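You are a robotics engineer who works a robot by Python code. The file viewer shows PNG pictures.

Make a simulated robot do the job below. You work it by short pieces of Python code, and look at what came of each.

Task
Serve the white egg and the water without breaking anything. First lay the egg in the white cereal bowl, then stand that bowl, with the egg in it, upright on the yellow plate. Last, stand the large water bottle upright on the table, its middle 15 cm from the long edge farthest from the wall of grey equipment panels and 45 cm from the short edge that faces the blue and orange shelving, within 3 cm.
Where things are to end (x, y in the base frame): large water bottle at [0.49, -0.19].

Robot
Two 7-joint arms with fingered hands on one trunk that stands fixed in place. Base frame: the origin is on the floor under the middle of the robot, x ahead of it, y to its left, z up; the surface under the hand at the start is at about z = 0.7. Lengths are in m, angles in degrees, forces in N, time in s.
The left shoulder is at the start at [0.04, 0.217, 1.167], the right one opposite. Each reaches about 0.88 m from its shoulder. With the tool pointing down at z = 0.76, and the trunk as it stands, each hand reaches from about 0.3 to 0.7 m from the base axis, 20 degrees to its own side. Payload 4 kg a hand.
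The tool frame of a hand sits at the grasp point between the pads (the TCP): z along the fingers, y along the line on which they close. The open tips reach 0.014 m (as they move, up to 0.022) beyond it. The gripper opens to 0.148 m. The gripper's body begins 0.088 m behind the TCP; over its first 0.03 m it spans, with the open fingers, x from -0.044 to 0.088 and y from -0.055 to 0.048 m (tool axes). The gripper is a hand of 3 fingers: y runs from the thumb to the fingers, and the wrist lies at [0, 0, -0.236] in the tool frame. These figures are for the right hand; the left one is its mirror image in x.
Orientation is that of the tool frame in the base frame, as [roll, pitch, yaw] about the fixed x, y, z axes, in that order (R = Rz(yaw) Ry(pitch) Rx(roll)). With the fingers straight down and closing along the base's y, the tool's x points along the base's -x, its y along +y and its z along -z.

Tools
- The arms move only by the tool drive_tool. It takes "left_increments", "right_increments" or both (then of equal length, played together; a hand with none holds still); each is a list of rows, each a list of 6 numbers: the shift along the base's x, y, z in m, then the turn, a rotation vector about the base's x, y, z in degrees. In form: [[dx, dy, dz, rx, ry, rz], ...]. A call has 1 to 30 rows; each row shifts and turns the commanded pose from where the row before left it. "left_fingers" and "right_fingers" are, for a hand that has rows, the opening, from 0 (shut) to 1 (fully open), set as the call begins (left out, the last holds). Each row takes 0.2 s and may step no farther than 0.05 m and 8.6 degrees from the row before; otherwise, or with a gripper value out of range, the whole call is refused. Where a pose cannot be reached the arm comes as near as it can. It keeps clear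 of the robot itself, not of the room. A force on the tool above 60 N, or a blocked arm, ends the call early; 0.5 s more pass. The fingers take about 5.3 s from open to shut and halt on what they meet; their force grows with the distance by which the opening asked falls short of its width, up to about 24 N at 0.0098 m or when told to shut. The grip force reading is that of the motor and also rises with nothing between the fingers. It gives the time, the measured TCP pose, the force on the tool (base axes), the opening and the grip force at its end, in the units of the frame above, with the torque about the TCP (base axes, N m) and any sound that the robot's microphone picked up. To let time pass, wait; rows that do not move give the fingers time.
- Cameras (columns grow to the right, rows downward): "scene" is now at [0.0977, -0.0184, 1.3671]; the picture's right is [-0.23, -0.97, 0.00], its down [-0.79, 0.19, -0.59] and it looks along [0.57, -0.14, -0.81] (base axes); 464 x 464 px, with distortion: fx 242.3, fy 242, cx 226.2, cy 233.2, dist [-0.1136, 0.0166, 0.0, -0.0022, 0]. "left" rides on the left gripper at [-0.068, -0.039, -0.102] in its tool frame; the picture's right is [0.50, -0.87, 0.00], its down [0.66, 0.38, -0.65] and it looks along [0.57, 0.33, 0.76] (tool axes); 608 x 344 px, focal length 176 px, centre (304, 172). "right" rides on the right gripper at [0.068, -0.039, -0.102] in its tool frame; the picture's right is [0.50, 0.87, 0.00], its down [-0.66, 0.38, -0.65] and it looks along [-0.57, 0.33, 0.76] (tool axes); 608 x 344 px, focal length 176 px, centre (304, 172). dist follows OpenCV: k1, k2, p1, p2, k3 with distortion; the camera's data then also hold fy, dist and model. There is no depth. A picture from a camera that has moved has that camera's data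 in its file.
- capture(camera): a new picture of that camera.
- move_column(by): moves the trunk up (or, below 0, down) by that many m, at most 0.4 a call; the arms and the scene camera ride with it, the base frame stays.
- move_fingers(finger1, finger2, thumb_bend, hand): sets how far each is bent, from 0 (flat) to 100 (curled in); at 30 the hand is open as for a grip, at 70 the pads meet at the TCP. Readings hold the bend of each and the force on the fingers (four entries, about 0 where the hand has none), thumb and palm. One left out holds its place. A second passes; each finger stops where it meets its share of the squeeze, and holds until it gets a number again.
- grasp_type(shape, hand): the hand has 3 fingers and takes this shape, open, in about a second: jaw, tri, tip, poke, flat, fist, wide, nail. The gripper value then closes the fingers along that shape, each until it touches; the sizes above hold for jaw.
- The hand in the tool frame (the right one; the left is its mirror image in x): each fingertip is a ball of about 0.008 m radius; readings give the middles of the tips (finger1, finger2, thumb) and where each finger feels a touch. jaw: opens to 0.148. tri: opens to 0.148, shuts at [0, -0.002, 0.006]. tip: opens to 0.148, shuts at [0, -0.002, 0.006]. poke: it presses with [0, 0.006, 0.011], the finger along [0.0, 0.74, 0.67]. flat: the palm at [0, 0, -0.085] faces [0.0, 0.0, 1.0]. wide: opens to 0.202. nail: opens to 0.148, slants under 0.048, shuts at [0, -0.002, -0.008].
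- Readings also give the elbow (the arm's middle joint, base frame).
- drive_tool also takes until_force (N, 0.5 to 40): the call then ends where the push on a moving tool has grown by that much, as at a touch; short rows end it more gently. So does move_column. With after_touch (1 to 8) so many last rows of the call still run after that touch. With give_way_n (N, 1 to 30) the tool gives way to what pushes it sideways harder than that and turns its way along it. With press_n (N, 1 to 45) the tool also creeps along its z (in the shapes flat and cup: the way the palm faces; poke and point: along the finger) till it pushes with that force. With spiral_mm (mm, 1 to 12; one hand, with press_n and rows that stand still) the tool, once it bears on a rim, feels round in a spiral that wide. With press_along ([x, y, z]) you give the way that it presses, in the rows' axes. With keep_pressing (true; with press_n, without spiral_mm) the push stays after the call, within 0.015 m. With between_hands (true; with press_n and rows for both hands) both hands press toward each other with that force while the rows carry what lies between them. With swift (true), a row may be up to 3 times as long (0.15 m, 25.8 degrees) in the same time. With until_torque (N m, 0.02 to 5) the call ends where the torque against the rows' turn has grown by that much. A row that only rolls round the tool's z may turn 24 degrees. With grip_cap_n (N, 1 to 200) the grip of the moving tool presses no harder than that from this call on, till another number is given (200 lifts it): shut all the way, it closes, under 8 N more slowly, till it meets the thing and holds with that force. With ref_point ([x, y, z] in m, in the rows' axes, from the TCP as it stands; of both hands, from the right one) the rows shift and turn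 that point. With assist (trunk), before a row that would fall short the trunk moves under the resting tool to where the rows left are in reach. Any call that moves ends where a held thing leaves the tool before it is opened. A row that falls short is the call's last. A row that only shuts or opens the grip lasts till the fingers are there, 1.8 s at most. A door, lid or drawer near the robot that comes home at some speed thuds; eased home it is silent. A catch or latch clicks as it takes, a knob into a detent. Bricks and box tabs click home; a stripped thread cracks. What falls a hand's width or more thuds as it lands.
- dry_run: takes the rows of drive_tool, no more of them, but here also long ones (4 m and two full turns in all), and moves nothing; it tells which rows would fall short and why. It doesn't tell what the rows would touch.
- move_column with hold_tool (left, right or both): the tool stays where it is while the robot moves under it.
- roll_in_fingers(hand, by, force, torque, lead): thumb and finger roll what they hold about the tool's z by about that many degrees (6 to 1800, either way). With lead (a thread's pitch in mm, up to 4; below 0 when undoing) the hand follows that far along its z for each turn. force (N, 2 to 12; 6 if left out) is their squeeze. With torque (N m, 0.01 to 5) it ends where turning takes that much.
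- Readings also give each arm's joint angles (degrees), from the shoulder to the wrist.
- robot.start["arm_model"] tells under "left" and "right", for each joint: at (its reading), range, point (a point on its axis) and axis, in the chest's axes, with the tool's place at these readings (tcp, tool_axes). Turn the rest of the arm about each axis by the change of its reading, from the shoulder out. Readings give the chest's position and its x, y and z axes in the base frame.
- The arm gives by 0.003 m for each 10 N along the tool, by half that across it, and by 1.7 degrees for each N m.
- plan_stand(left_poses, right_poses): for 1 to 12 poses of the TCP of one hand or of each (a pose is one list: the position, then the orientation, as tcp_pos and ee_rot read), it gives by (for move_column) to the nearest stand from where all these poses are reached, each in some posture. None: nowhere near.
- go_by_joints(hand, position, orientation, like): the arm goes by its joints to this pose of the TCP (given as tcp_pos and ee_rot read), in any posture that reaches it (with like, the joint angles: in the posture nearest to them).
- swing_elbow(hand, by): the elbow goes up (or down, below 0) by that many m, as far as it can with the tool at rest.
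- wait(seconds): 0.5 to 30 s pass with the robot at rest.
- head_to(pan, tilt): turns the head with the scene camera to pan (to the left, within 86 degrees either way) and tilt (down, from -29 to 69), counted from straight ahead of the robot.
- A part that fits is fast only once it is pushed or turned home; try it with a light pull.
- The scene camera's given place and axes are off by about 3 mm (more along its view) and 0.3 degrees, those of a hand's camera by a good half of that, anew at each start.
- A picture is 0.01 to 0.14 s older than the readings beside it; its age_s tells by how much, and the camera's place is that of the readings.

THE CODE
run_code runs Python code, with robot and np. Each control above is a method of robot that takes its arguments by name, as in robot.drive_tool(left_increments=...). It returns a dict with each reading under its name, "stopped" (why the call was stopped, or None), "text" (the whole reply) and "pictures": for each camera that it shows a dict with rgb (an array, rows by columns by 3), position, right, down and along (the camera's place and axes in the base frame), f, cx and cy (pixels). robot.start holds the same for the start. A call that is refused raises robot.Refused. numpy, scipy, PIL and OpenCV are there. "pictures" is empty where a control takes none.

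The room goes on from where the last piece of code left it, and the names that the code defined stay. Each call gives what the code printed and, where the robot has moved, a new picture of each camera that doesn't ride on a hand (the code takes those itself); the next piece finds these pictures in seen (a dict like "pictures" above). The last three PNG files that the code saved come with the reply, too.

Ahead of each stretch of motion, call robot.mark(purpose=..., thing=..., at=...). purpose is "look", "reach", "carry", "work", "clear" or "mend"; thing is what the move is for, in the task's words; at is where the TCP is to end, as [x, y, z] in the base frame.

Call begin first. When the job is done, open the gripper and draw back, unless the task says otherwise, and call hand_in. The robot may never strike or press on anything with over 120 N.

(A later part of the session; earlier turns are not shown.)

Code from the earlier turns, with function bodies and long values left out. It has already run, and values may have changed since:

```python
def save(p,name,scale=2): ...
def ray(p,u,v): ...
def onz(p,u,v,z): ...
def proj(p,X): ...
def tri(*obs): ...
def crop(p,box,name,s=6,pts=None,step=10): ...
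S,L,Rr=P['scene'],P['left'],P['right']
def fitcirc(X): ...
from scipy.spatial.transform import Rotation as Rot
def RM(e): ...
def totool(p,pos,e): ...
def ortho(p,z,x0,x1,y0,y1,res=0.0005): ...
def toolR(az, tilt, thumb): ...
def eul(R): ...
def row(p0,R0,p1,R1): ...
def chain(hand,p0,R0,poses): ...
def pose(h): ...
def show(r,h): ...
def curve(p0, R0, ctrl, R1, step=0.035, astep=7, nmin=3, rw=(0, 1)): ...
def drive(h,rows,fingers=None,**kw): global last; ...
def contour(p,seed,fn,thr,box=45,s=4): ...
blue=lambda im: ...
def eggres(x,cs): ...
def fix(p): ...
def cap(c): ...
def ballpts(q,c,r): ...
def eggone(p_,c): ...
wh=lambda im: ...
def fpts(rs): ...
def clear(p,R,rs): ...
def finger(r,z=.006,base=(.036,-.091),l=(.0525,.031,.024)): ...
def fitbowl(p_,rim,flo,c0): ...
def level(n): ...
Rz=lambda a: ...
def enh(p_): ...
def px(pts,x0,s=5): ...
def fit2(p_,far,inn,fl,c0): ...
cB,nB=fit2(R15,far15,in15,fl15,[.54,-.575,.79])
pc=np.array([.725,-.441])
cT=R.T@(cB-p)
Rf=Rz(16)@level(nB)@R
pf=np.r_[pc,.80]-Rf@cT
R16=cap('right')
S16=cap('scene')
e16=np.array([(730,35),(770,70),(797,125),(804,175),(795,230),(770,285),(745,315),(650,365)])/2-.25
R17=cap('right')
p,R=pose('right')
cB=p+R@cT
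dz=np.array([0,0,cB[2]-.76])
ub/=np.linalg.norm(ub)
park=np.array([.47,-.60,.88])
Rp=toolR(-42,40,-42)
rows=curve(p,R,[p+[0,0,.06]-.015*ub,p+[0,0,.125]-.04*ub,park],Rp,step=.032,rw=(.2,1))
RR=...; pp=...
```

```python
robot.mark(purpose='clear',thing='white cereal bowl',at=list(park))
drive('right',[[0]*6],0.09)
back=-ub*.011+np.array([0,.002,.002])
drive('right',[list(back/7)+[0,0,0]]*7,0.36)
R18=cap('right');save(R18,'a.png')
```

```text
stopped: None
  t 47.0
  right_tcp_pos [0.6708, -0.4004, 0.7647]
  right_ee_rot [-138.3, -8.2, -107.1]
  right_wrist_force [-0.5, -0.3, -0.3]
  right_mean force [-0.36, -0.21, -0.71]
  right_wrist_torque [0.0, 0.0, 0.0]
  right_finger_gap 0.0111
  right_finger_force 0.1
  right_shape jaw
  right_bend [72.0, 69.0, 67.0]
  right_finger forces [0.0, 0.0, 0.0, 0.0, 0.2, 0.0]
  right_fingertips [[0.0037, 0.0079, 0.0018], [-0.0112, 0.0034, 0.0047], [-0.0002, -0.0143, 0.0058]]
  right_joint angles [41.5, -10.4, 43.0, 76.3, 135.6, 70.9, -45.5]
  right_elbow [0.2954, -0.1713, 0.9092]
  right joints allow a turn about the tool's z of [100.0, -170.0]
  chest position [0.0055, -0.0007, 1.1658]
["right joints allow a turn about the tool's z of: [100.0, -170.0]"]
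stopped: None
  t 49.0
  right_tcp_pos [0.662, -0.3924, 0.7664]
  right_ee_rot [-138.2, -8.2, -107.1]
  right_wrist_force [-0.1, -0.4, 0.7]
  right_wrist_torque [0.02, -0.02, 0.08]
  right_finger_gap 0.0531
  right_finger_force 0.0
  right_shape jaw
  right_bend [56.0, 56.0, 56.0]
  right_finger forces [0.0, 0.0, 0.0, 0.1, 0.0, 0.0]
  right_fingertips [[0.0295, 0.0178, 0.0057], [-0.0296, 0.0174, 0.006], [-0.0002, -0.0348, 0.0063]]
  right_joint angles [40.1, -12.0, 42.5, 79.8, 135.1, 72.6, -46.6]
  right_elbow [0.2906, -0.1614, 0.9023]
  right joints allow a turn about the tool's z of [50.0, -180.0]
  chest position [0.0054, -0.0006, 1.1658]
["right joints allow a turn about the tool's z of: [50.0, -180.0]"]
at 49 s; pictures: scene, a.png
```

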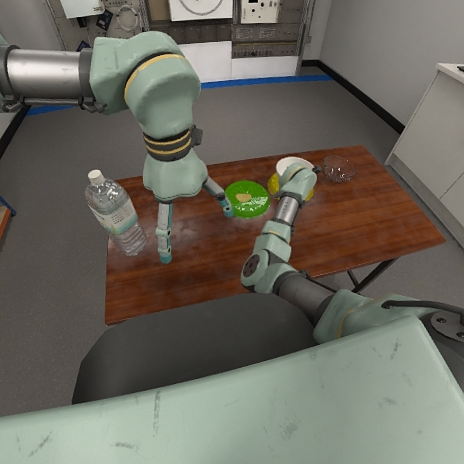

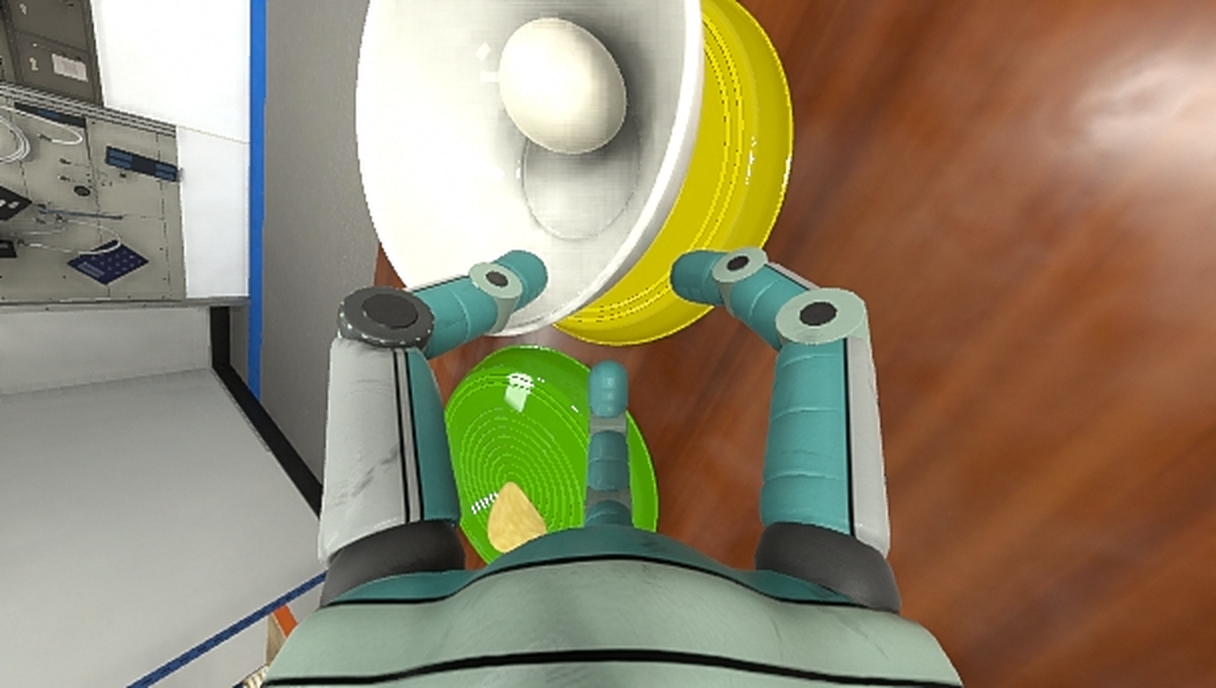

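```python
p,R=pose('right');pl,Rl=pose('left')
park=np.array([.46,-.60,.88])
rr=curve(p,R,[p+[0,0,.06]-.025*ub,p+[0,0,.12]-.05*ub,park],Rp,step=.032,rw=(.2,1))
pp,RR=p.copy(),R.copy()
for r_ in rr[:5]:
    pp=pp+r_[:3];RR=Rot.from_rotvec(np.radians(r_[3:])).as_matrix()@RR;print(pp.round(3),np.min(clear(pp-dz,RR,[.034]*3)))
capp=np.array([.597,.183,1.0])
for th in [-90,-60,-120]:
    Rc=toolR(0,0,th)
    lr=curve(pl,Rl,[pl+[.05,.05,.05],capp+[-.03,-.03,.08],capp+[0,0,.05]],Rc,step=.04,nmin=len(rr))
    for turn in [0,-25]:
        Rt=Rz(turn)@Rc
        ex=[[0,0,-.07,0,0,0],[0,0,.025,0,0,0],row(capp+[0,0,.005],Rc,[.49,-.19,1.005],Rt),[0,0,-.028,0,0,0],[0,0,.08,0,0,0]]
        print(th,turn,len(rr),len(lr),robot.dry_run(left_increments=lr+ex,right_increments=rr+[[0]*6]*5)['text'])
```

```text
[ 0.66  -0.391  0.774] 0.0042
[ 0.653 -0.387  0.791] 0.0067
[ 0.64  -0.386  0.818] 0.0248
[ 0.622 -0.395  0.841] 0.0495
[ 0.603 -0.412  0.856] 0.0645
-90 0 14 14 every row is in reach
left fingertips at the last pose, as now bent (base frame): [[0.56, -0.148, 1.052], [0.418, -0.148, 1.052], [0.489, -0.271, 1.052]]
right fingertips at the last pose, as now bent (base frame): [[0.432, -0.616, 0.864], [0.473, -0.571, 0.864], [0.483, -0.62, 0.898]]
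-90 -25 14 14 every row is in reach
left fingertips at the last pose, as now bent (base frame): [[0.571, -0.182, 1.052], [0.442, -0.122, 1.052], [0.455, -0.264, 1.052]]
right fingertips at the last pose, as now bent (base frame): [[0.432, -0.616, 0.864], [0.473, -0.571, 0.864], [0.483, -0.62, 0.898]]
-60 0 14 14 every row is in reach
left fingertips at the last pose, as now bent (base frame): [[0.53, -0.118, 1.052], [0.407, -0.189, 1.052], [0.53, -0.26, 1.052]]
right fingertips at the last pose, as now bent (base frame): [[0.432, -0.616, 0.864], [0.473, -0.571, 0.864], [0.483, -0.62, 0.898]]
-60 -25 14 14 every row is in reach
left fingertips at the last pose, as now bent (base frame): [[0.556, -0.142, 1.052], [0.415, -0.155, 1.052], [0.497, -0.271, 1.052]]
right fingertips at the last pose, as now bent (base frame): [[0.432, -0.616, 0.864], [0.473, -0.571, 0.864], [0.483, -0.62, 0.898]]
-120 0 14 14 every row is in reach
left fingertips at the last pose, as now bent (base frame): [[0.571, -0.189, 1.052], [0.448, -0.118, 1.052], [0.448, -0.26, 1.052]]
right fingertips at the last pose, as now bent (base frame): [[0.432, -0.616, 0.864], [0.473, -0.571, 0.864], [0.483, -0.62, 0.898]]
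-120 -25 14 14 every row is in reach
left fingertips at the last pose, as now bent (base frame): [[0.564, -0.224, 1.052], [0.482, -0.108, 1.052], [0.422, -0.236, 1.052]]
right fingertips at the last pose, as now bent (base frame): [[0.432, -0.616, 0.864], [0.473, -0.571, 0.864], [0.483, -0.62, 0.898]]
at 49 s; pictures: scene
```

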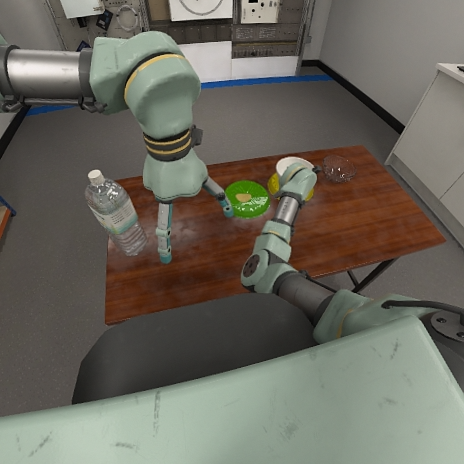

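```python
Rc=toolR(0,0,-90)
lr=curve(pl,Rl,[pl+[.05,.05,.05],capp+[-.03,-.03,.08],capp+[0,0,.045]],Rc,step=.04,nmin=len(rr))
robot.mark(purpose='reach',thing='large water bottle',at=list(capp-[0,0,.018]))
last=robot.drive_tool(left_increments=lr,right_increments=rr,left_fingers=0.45)
show(last,'left');show(last,'right')
L1=cap('left');R19=cap('right');S19=cap('scene');save(L1,'a.png');save(R19,'b.png');save(S19,'c.png')
```

```text
stopped: None
  t 52.9
  left_tcp_pos [0.5957, 0.183, 1.0468]
  left_ee_rot [179.9, -0.1, 180.0]
  left_wrist_force [-0.2, -0.3, -0.1]
  left_wrist_torque [-0.01, 0.05, 0.02]
  left_finger_gap 0.0652
  left_finger_force 0.1
  left_shape jaw
  left_bend [52.0, 52.0, 52.0]
  left_finger forces [0.0, 0.0, 0.1, 0.0, 0.0, 0.0]
  left_fingertips [[-0.035, 0.0194, 0.0066], [0.0343, 0.0201, 0.0056], [-0.0005, -0.0411, 0.0056]]
  left_joint angles [113.4, 24.3, -113.3, 69.7, -98.1, 103.6, -82.3]
  left_elbow [0.3616, 0.3417, 1.2897]
  left joints allow a turn about the tool's z of [90.0, -260.0]
  chest position [0.0054, -0.0008, 1.166]
["left joints allow a turn about the tool's z of: [90.0, -260.0]", "right joints allow a turn about the tool's z of: [330.0, -160.0]"]
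stopped: None
  t 52.9
  right_tcp_pos [0.4599, -0.5995, 0.8799]
  right_ee_rot [-140.3, -0.2, -131.8]
  right_wrist_force [-0.4, 0.0, 0.0]
  right_wrist_torque [-0.02, -0.04, 0.01]
  right_finger_gap 0.0531
  right_finger_force 0.1
  right_shape jaw
  right_bend [56.0, 55.0, 56.0]
  right_finger forces [0.0, 0.0, 0.1, 0.1, 0.0, 0.1]
  right_fingertips [[0.0295, 0.0178, 0.0057], [-0.0296, 0.0174, 0.006], [-0.0002, -0.0348, 0.0063]]
  right_joint angles [38.4, 6.9, 55.1, 109.5, 123.7, 120.0, -66.9]
  right_elbow [0.2795, -0.2864, 0.8971]
  right joints allow a turn about the tool's z of [330.0, -160.0]
  chest position [0.0054, -0.0008, 1.166]
["left joints allow a turn about the tool's z of: [90.0, -260.0]", "right joints allow a turn about the tool's z of: [330.0, -160.0]"]
at 53 s; pictures: scene, a.png, b.png, c.png
```

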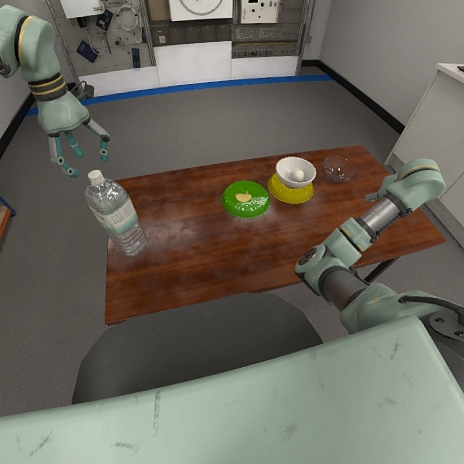

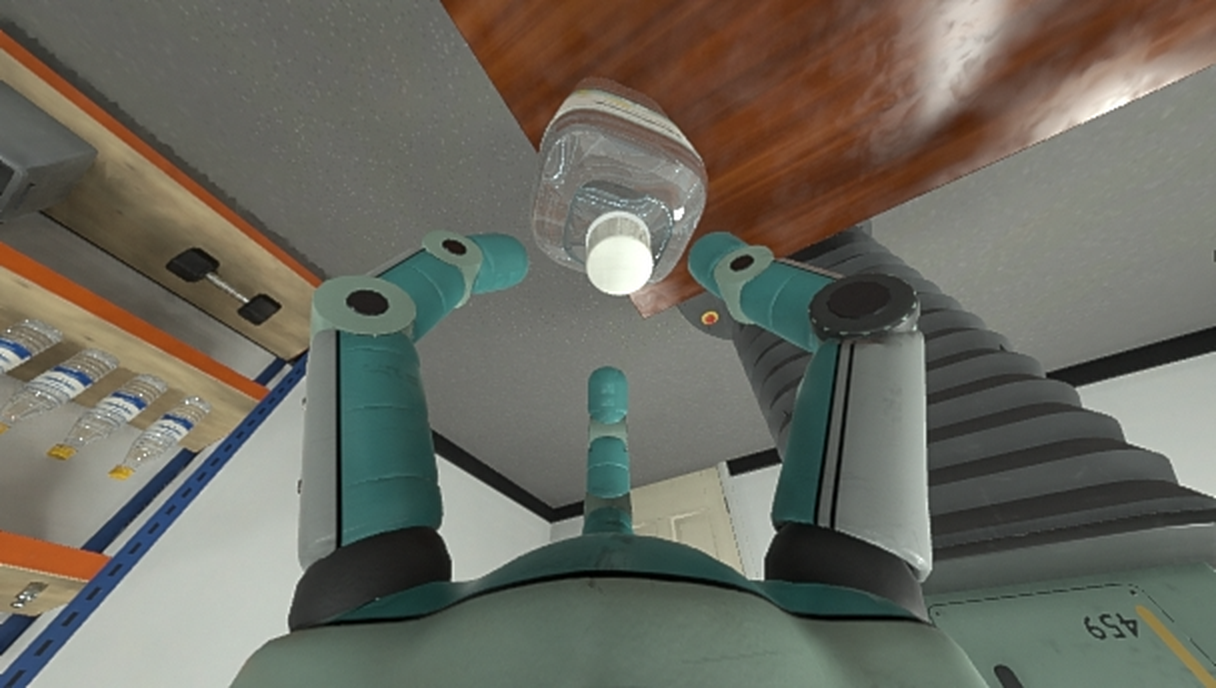

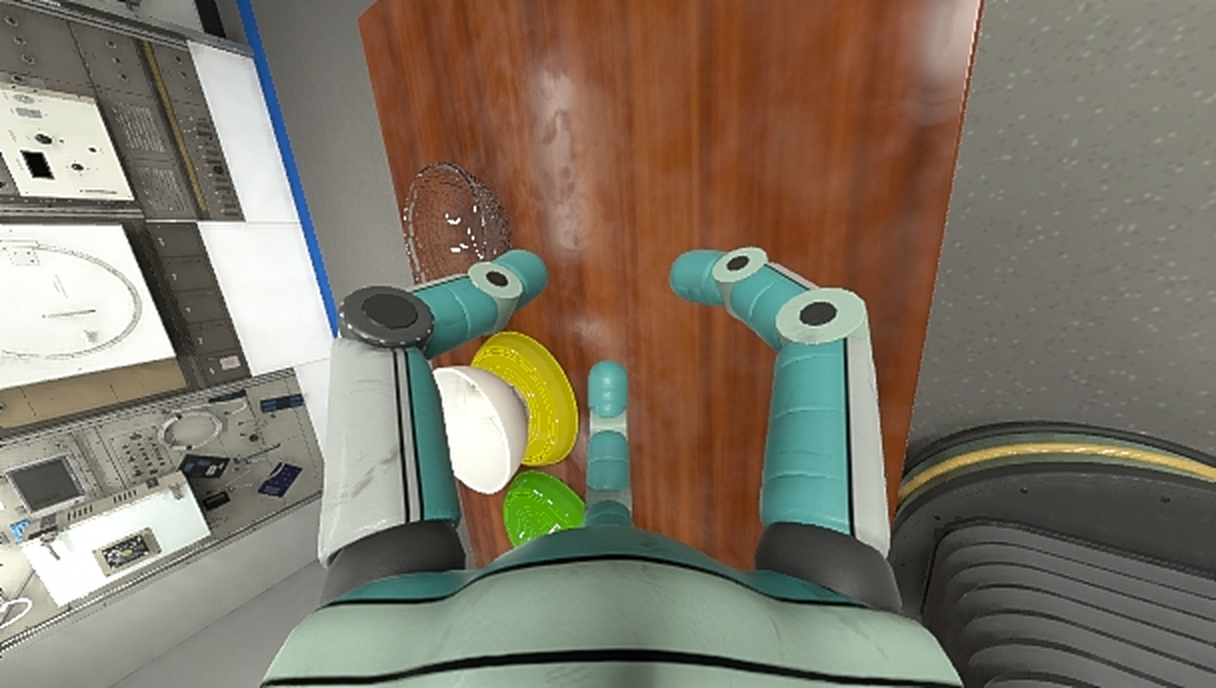

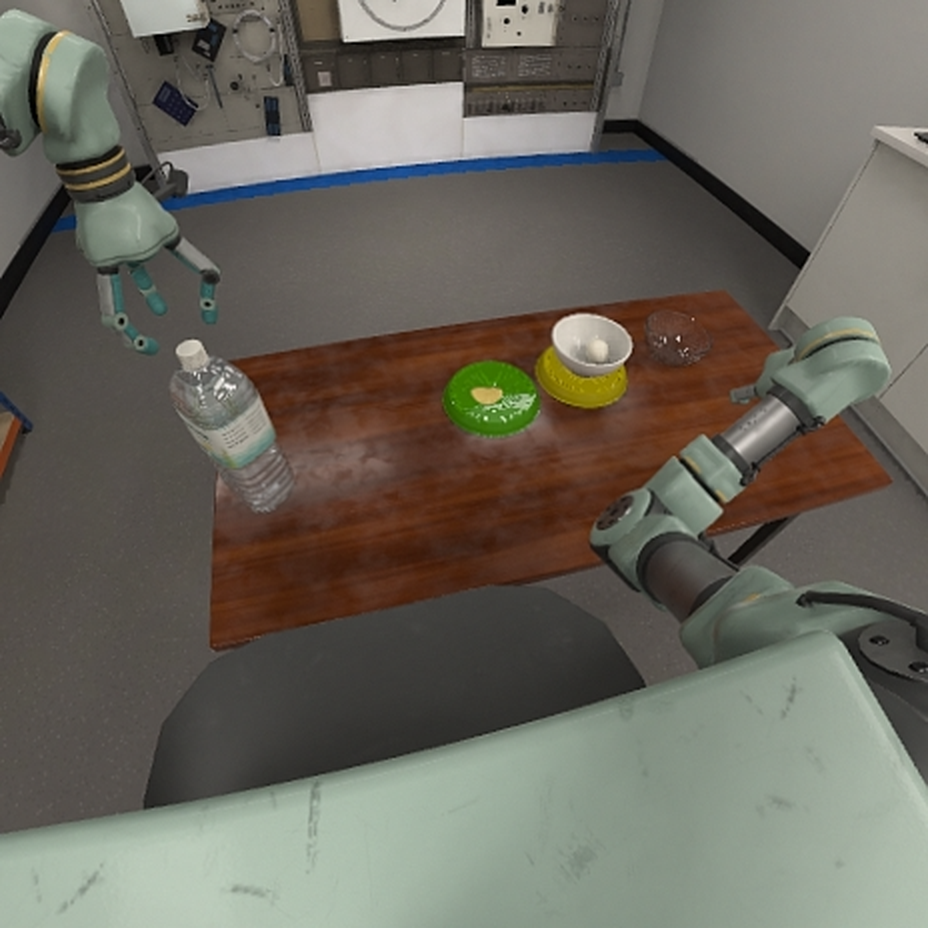

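```python
print(tri((L1,309.3,131.7),(S19,94,173.3)),tri((L1,309.3,131.7),(S19,94,173.3),(Rr,473.5,295)))
p,R=pose('left')
tips=[p+R@np.array(t) for t in last['left_fingertips']]
crop(S19,(45,130,135,230),'b.png',10,proj(S19,tips))
crop(L1,(255,30,365,160),'a.png',8,[(309.3,131.7)])
print(onz(L1,321,159,.696),onz(L1,220,0,.696),onz(L1,607,32,.696))
```

```text
(array([0.5954, 0.1808, 1.0052]), [0.0021, 0.0021]) (array([0.5959, 0.1809, 1.0031]), [0.002, 0.003, 0.002])
[0.34376088 0.26597845 0.696     ] [0.76390907 0.26524041 0.696     ] [ 0.34278753 -0.37227767  0.696     ]
at 53 s; pictures: b.png, a.png
```

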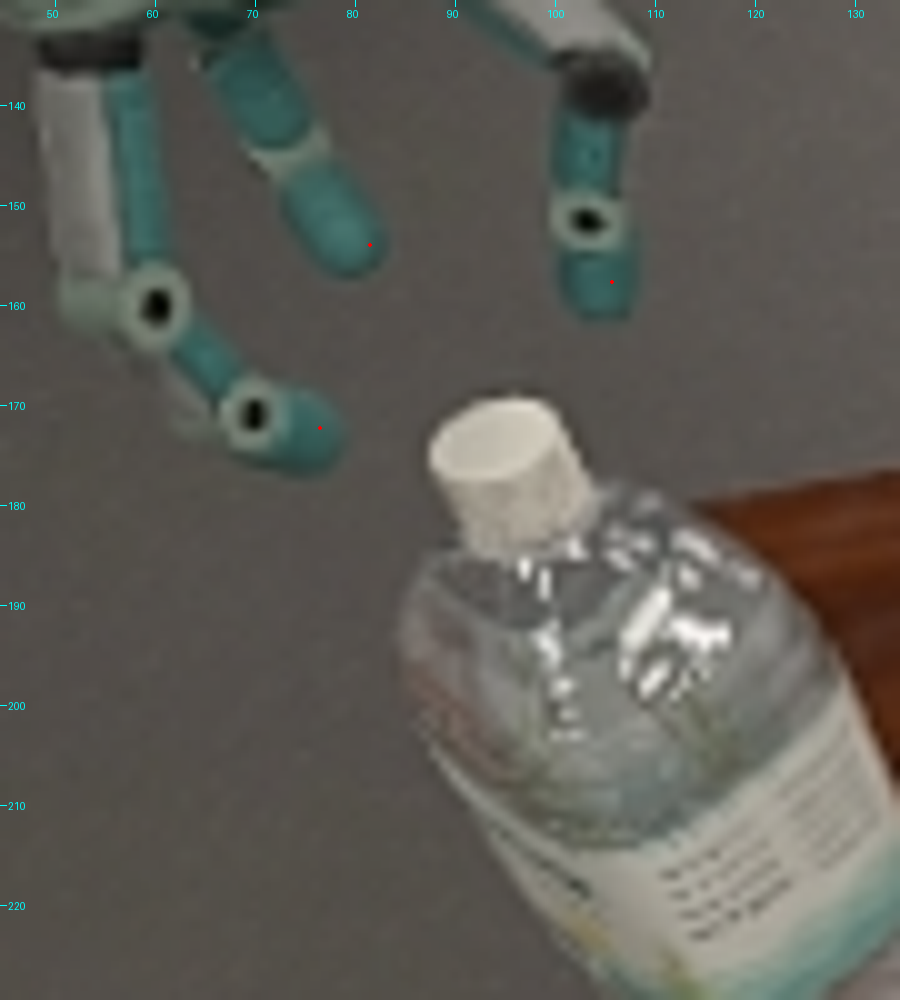

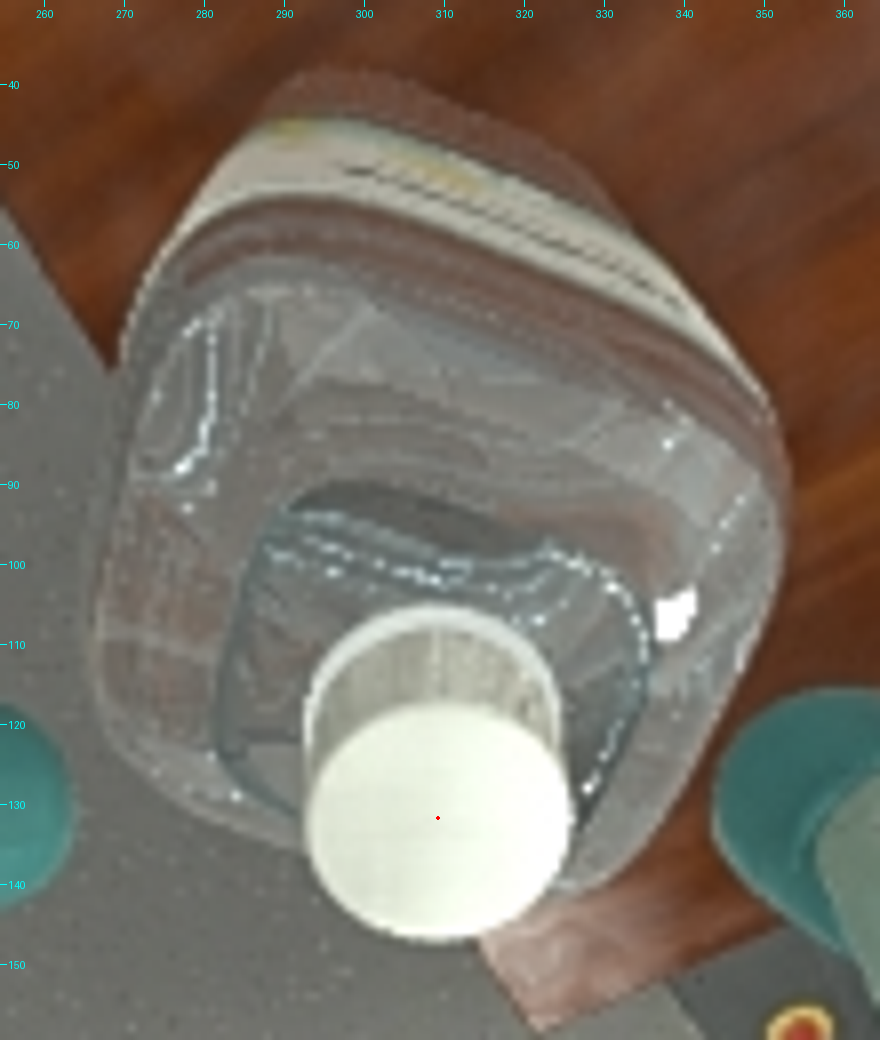

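```python
print(tri((L1,309.3,131.7),(S19,95.3,173.5)))
gb=np.array([.5945,.179,.984])
robot.mark(purpose='reach',thing='large water bottle',at=list(gb))
p,R=pose('left')
drive('left',curve(p,R,[gb+[0,0,.03],gb],Rc,step=.018),0.33)
L2=cap('left');S20=cap('scene');crop(L2,(230,80,380,230),'a.png',6);crop(S20,(55,135,145,225),'b.png',10)
```

```text
(array([0.5953, 0.1796, 1.0042]), [0.0007, 0.0007])
stopped: None
  t 55.4
  left_tcp_pos [0.5964, 0.1788, 0.9829]
  left_ee_rot [180.0, 0.3, -180.0]
  left_wrist_force [0.2, 0.1, -0.8]
  left_wrist_torque [-0.03, -0.01, 0.05]
  left_finger_gap 0.048
  left_finger_force 0.1
  left_shape jaw
  left_bend [57.0, 57.0, 57.0]
  left_finger forces [0.1, 0.1, 0.0, 0.0, 0.0, 0.1]
  left_fingertips [[-0.0279, 0.0161, 0.0058], [0.0281, 0.0163, 0.0062], [0.0001, -0.0335, 0.0058]]
  left_joint angles [107.2, 25.7, -112.5, 73.9, -100.3, 96.2, -75.4]
  left_elbow [0.3692, 0.3498, 1.256]
  left joints allow a turn about the tool's z of [90.0, -270.0]
  chest position [0.0054, -0.0007, 1.166]
["left joints allow a turn about the tool's z of: [90.0, -270.0]"]
at 55 s; pictures: scene, a.png, b.png
```

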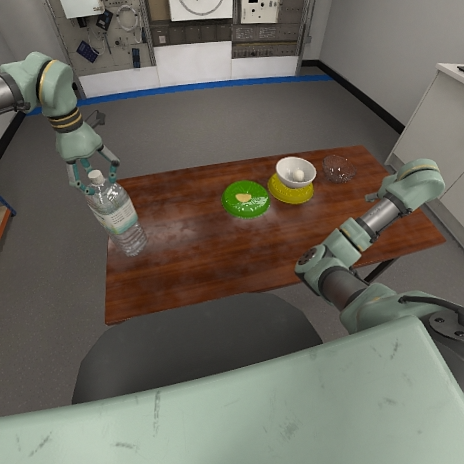

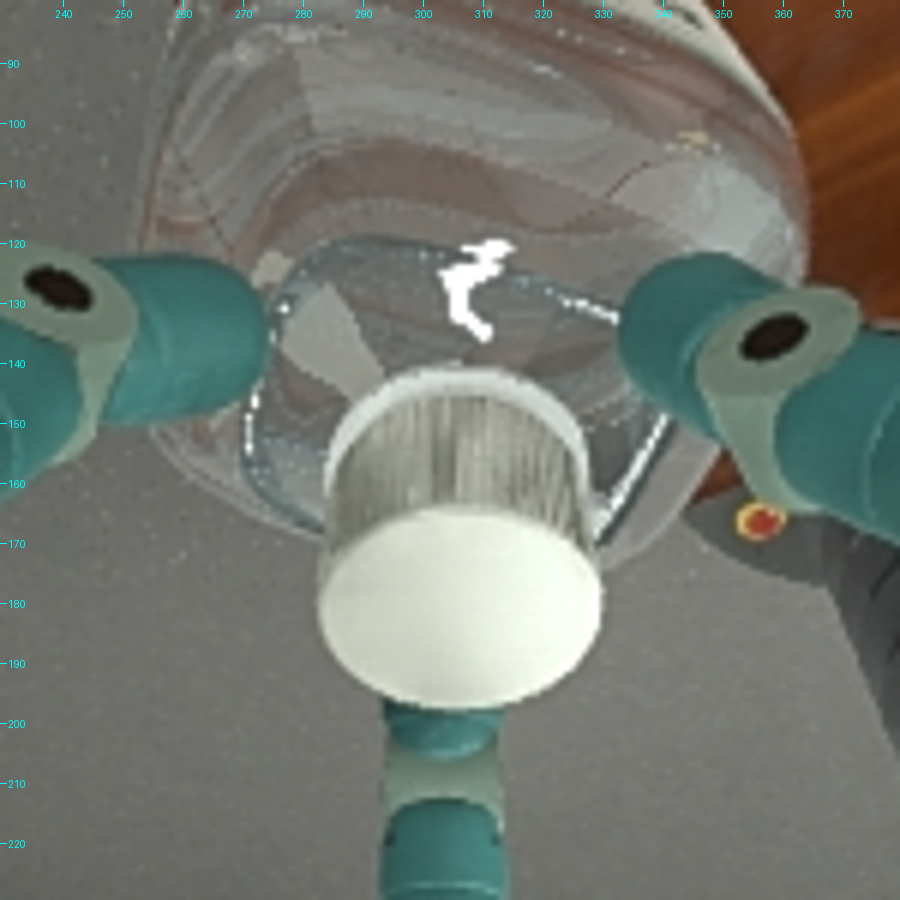

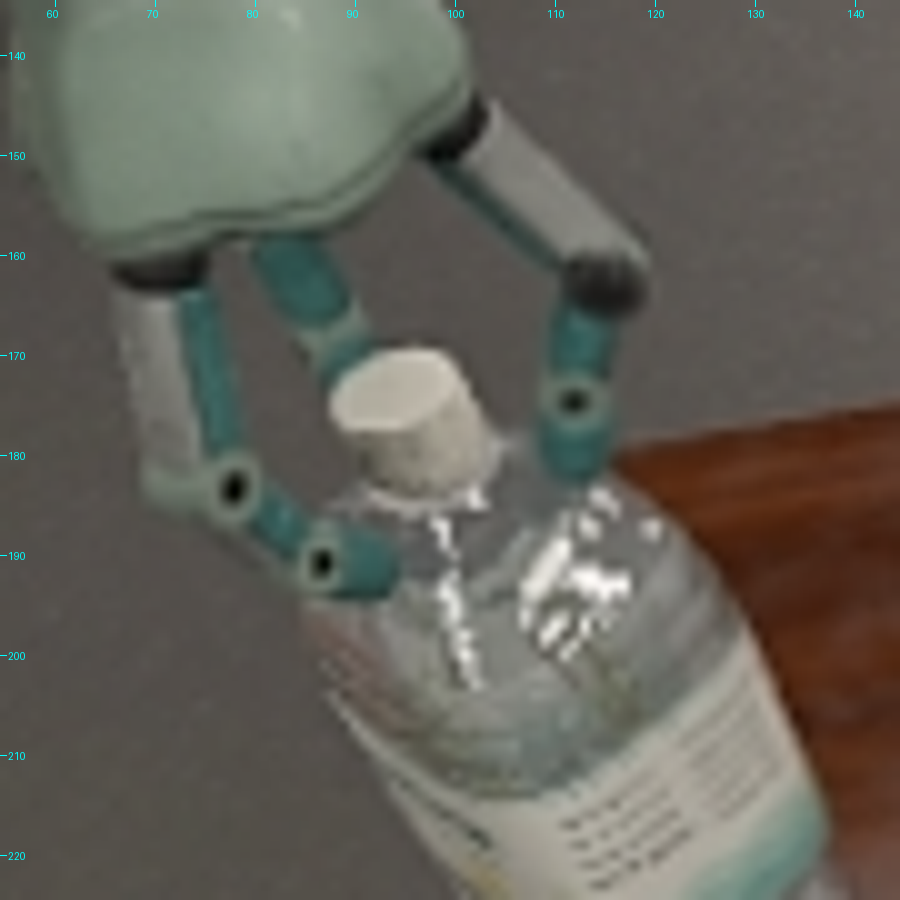

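```python
top2=[(282.3,180),(288,168.5),(306,163.3),(323,168),(329.7,180),(323,192.5),(306,197.8),(289,193)]
top1=[(292.5,131.5),(297,121.5),(309,117),(321.5,121.5),(326,131.5),(321.5,142),(309.5,147),(297,142.5)]
fl2=[(283.6,160),(287,149),(295,142.5),(305,140.3),(316,142.8),(324,149.5),(327.6,160)]
for z in [.998,1.0,1.002,1.004,1.006]: print(z,fitcirc([onz(L2,*q,z) for q in top2]),fitcirc([onz(L1,*q,z) for q in top1]))
for z in [.972,.976,.98,.984]: print(z,fitcirc([onz(L2,*q,z) for q in fl2]))
```

```text
0.998 (array([0.5897, 0.1814]), np.float64(0.0162), 0.0002) (array([0.5915, 0.181 ]), np.float64(0.0157), 0.0001)
1.0 (array([0.5914, 0.1804]), np.float64(0.0159), 0.0002) (array([0.5925, 0.1806]), np.float64(0.0155), 0.0001)
1.002 (array([0.5931, 0.1795]), np.float64(0.0155), 0.0002) (array([0.5935, 0.1801]), np.float64(0.0153), 0.0001)
1.004 (array([0.5948, 0.1786]), np.float64(0.0151), 0.0001) (array([0.5945, 0.1796]), np.float64(0.0151), 0.0001)
1.006 (array([0.5965, 0.1776]), np.float64(0.0147), 0.0001) (array([0.5955, 0.1791]), np.float64(0.0149), 0.0001)
0.972 (array([0.5893, 0.1818]), np.float64(0.0174), 0.0002)
0.976 (array([0.5919, 0.1803]), np.float64(0.0168), 0.0002)
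0.98 (array([0.5946, 0.1789]), np.float64(0.0161), 0.0002)
0.984 (array([0.5972, 0.1774]), np.float64(0.0155), 0.0002)
at 55 s; pictures: none, as the robot has not moved
```

```python
robot.mark(purpose='reach',thing='large water bottle',at=list(gb))
drive('left',[[-.001,0,0,0,0,0],[-.001,0,0,0,0,0]]+[[0]*6]*3,0.0,grip_cap_n=200)
L3=cap('left');S21=cap('scene');crop(L3,(230,80,380,230),'a.png',6);crop(S21,(55,135,165,265),'b.png',7)
```

```text
stopped: None
  t 57.1
  left_tcp_pos [0.5929, 0.1793, 0.9839]
  left_ee_rot [179.9, 0.3, 179.9]
  left_wrist_force [0.7, -0.8, -0.6]
  left_mean force [0.37, -0.09, 1.36]
  left_wrist_torque [-0.01, -0.04, -0.01]
  left_finger_gap 0.03
  left_finger_force 10.0
  left_shape jaw
  left_bend [64.0, 64.0, 62.0]
  left_finger forces [6.1, 5.8, 0.0, 0.0, 6.5, 0.0]
  left_fingertips [[-0.0177, 0.0105, 0.004], [0.0166, 0.0092, 0.0039], [0.0, -0.021, 0.0056]]
  left_touch [[-0.0145, 0.0068, 0.0078], [0.0149, 0.0064, 0.007], [0.0009, -0.0155, 0.0057]]
  left_joint angles [107.5, 26.0, -112.4, 74.8, -100.4, 96.1, -74.9]
  left_elbow [0.3674, 0.3509, 1.2604]
  left joints allow a turn about the tool's z of [90.0, -270.0]
  chest position [0.0055, -0.0009, 1.166]
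["left joints allow a turn about the tool's z of: [90.0, -270.0]"]
at 57 s; pictures: scene, a.png, b.png
```

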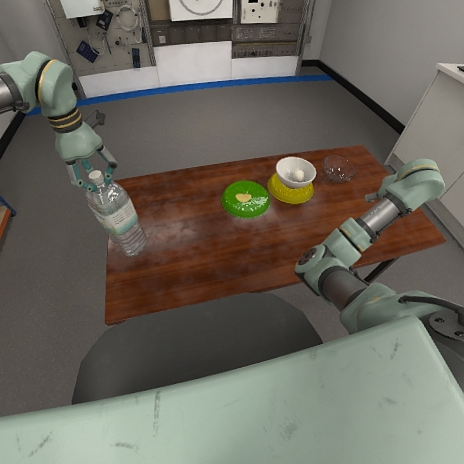

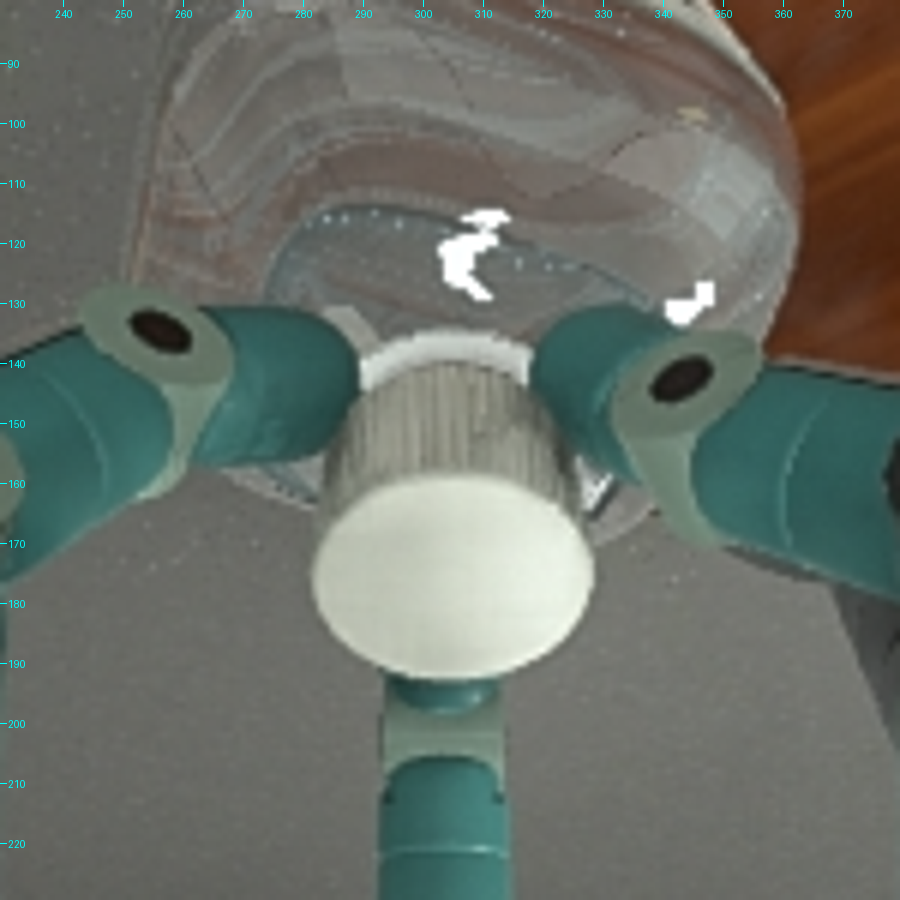

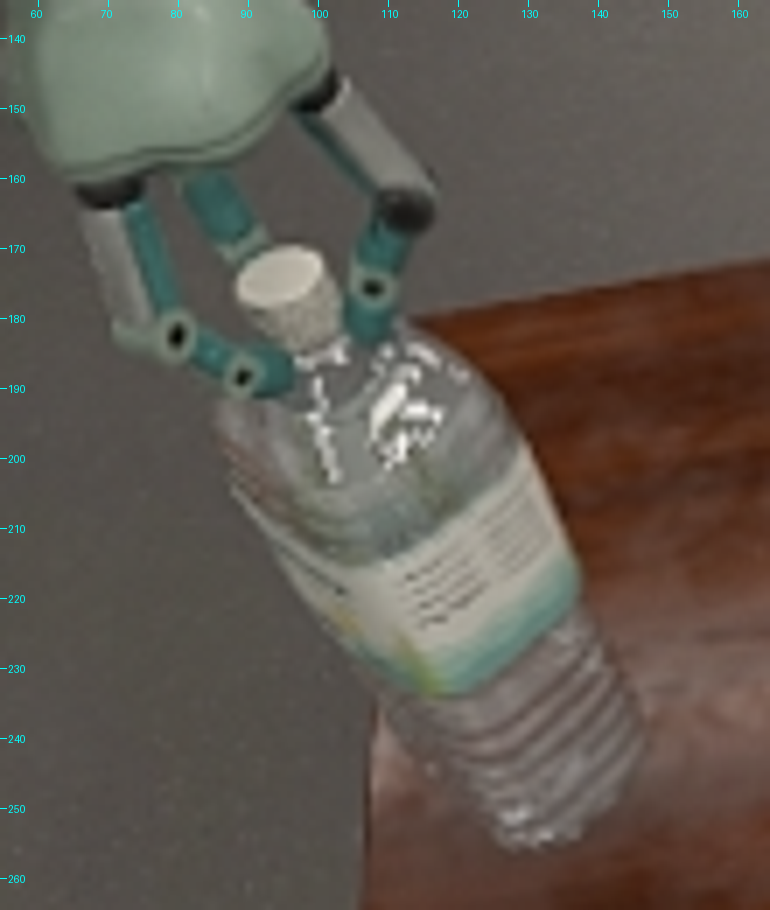

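```python
last=robot.wait(seconds=0.6);show(last,'left')
```

```text
stopped: None
  t 57.7
  left_tcp_pos [0.593, 0.1792, 0.9839]
  left_ee_rot [180.0, 0.3, 179.9]
  left_wrist_force [1.0, -1.4, -0.4]
  left_mean force [1.1, -1.44, 1.25]
  left_wrist_torque [0.01, 0.0, 0.06]
  left_finger_gap 0.0291
  left_finger_force 15.1
  left_shape jaw
  left_bend [64.0, 65.0, 62.0]
  left_finger forces [11.4, 10.6, 0.0, 0.0, 12.8, 0.1]
  left_fingertips [[-0.0177, 0.0105, 0.004], [0.0166, 0.0092, 0.0039], [0.0, -0.021, 0.0056]]
  left_touch [[-0.0148, 0.0078, 0.0077], [0.0154, 0.0064, 0.0064], [0.0012, -0.0177, 0.0071]]
  left_joint angles [107.5, 26.0, -112.4, 74.9, -100.3, 96.1, -74.8]
  left_elbow [0.3674, 0.3509, 1.2604]
  chest position [0.0048, -0.0009, 1.1656]
[]
at 58 s; pictures: scene
```

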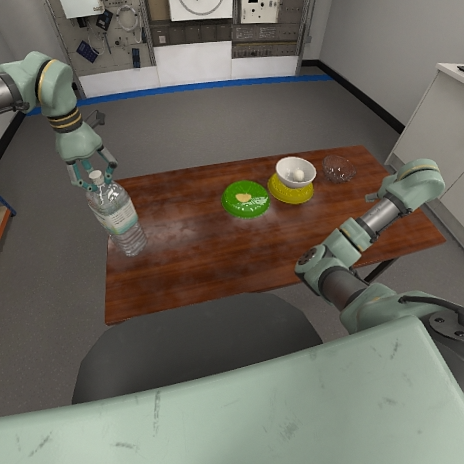

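```python
last=robot.wait(seconds=1.2);print(last['left_finger_force'],last['left_finger forces'],last['left_mean force'])
robot.mark(purpose='carry',thing='large water bottle',at=[.49,-.19,.984])
drive('left',[[0,0,.002,0,0,0]]*5)
L4=cap('left');S22=cap('scene');crop(L4,(230,80,380,230),'a.png',6);crop(S22,(55,135,165,265),'b.png',7)
```

```text
24.5 [21.3, 21.3, 0.0, 0.0, 22.2, 0.0] [0.92, -2.37, 1.76]
stopped: None
  t 60.2
  left_tcp_pos [0.5923, 0.1803, 0.9844]
  left_ee_rot [-180.0, 0.1, -179.9]
  left_wrist_force [0.3, -0.2, -19.6]
  left_wrist_torque [0.02, -0.02, 0.0]
  left_finger_gap 0.0282
  left_finger_force 23.8
  left_shape jaw
  left_bend [65.0, 65.0, 63.0]
  left_finger forces [20.4, 20.1, 0.0, 0.0, 21.3, 0.0]
  left_fingertips [[-0.0159, 0.0098, 0.004], [0.0158, 0.0093, 0.0035], [-0.0004, -0.02, 0.005]]
  left_touch [[-0.0144, 0.0068, 0.0044], [0.014, 0.0068, 0.0042], [0.0003, -0.0159, 0.0041]]
  left_joint angles [107.9, 26.1, -112.5, 75.2, -100.2, 96.5, -74.9]
  left_elbow [0.367, 0.354, 1.2611]
  left joints allow a turn about the tool's z of [90.0, -270.0]
  chest position [0.0075, 0.0002, 1.1663]
["left joints allow a turn about the tool's z of: [90.0, -270.0]"]
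at 60 s; pictures: scene, a.png, b.png
```

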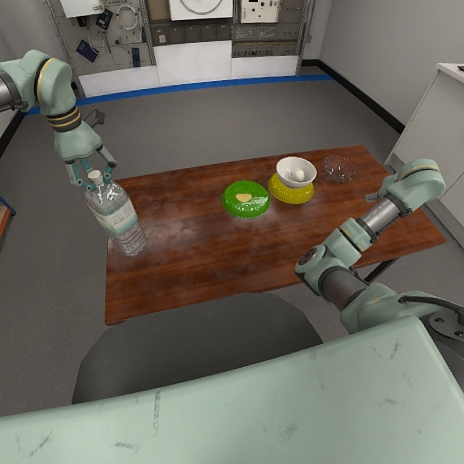

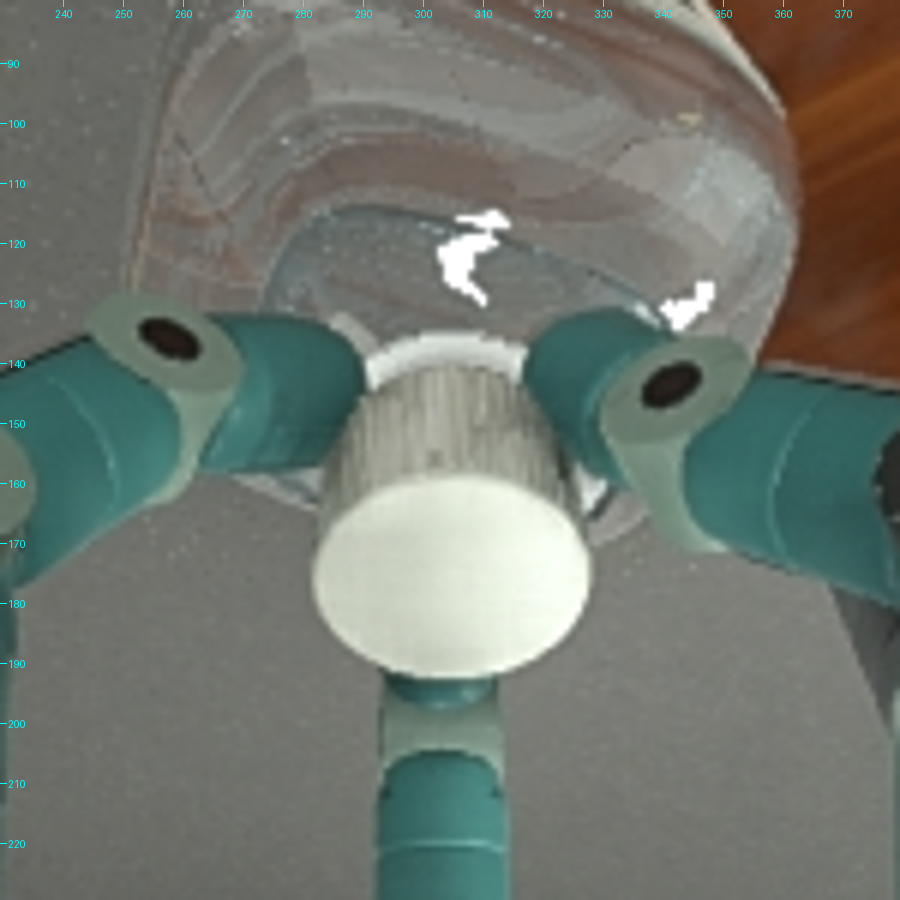

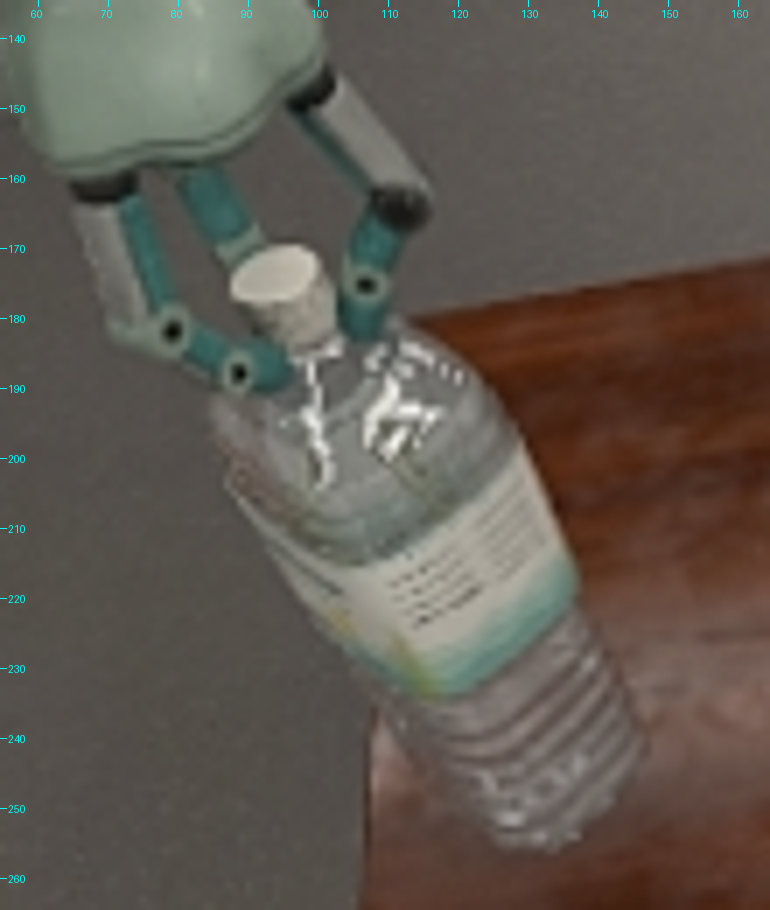

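```python
def capv(p_):
    c=contour(p_,(305,176),lambda im:im.min(2),175,box=35);return c.mean(0).round(1),np.ptp(c,axis=0).round(1)
print(capv(L4))
robot.mark(purpose='carry',thing='large water bottle',at=[.49,-.19,.984])
r=drive('left',[[0,0,.004,0,0,0],[0,0,.006,0,0,0],[0,0,.005,0,0,0]])
L5=cap('left');print(capv(L5))
p,R=pose('left')
tgt=np.array([.491,-.188])
if r['stopped'] is None and abs(capv(L5)[0][1]-capv(L4)[0][1])<1.2 and r['left_wrist_force'][2]<-17:
    N=22;t=np.linspace(0,1,N+1);s=10*t**3-15*t**4+6*t**5
    pts=np.c_[p[:2]+np.outer(s,tgt-p[:2]),p[2]+.012*np.sin(np.pi*t)**2]
    rows=np.c_[np.diff(pts,axis=0),np.zeros((N,3))].tolist()
    d=robot.dry_run(left_increments=rows)['text'];print(d)
    if d.startswith('every'):
        drive('left',rows)
L6=cap('left');print(capv(L6));save(L6,'a.png');S23=cap('scene');save(S23,'b.png')
```

```text
(array([305.3, 175.2]), array([45. , 33.8]))
stopped: None
  t 62.1
  left_tcp_pos [0.5942, 0.1812, 1.008]
  left_ee_rot [179.9, 0.2, 180.0]
  left_wrist_force [0.2, -0.1, -18.8]
  left_wrist_torque [0.07, 0.0, -0.01]
  left_finger_gap 0.028
  left_finger_force 24.5
  left_shape jaw
  left_bend [64.0, 64.0, 63.0]
  left_finger forces [21.8, 21.4, 0.2, 0.0, 22.8, 0.0]
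  left_fingertips [[-0.0169, 0.0097, 0.0049], [0.0174, 0.0099, 0.0055], [-0.0004, -0.02, 0.005]]
  left_touch [[-0.0133, 0.0072, 0.0063], [0.0138, 0.0072, 0.0055], [-0.0003, -0.0163, 0.0037]]
  left_joint angles [110.2, 25.6, -112.5, 74.1, -99.5, 98.9, -76.8]
  left_elbow [0.3651, 0.3514, 1.2745]
  left joints allow a turn about the tool's z of [90.0, -270.0]
  chest position [0.0077, 0.0003, 1.1664]
["left joints allow a turn about the tool's z of: [90.0, -270.0]"]
(array([304.7, 174.5]), array([45.5, 33.8]))
every row is in reach
left fingertips at the last pose, as now bent (base frame): [[0.507, -0.18, 1.003], [0.473, -0.18, 1.003], [0.49, -0.21, 1.003]]
stopped: None
  t 67.6
  left_tcp_pos [0.49, -0.1899, 1.0069]
  left_ee_rot [-179.8, 0.1, 180.0]
  left_wrist_force [0.4, -0.3, -19.6]
  left_wrist_torque [0.18, -0.03, 0.04]
  left_finger_gap 0.0277
  left_finger_force 24.2
  left_shape jaw
  left_bend [64.0, 64.0, 63.0]
  left_finger forces [22.2, 21.4, 0.0, 0.0, 23.0, 0.1]
  left_fingertips [[-0.0169, 0.0097, 0.0049], [0.0174, 0.0099, 0.0055], [-0.0004, -0.02, 0.005]]
  left_touch [[-0.0139, 0.0066, 0.0072], [0.0142, 0.0067, 0.0059], [0.0, -0.0164, 0.0035]]
  left_joint angles [107.8, -19.9, -104.2, 53.1, -96.0, 101.4, -51.8]
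  left_elbow [0.3598, 0.0655, 1.2618]
  left joints allow a turn about the tool's z of [120.0, -230.0]
  chest position [0.0069, -0.004, 1.1652]
["left joints allow a turn about the tool's z of: [120.0, -230.0]"]
(array([304.4, 173.9]), array([45.8, 33.8]))
at 68 s; pictures: scene, a.png, b.png
```

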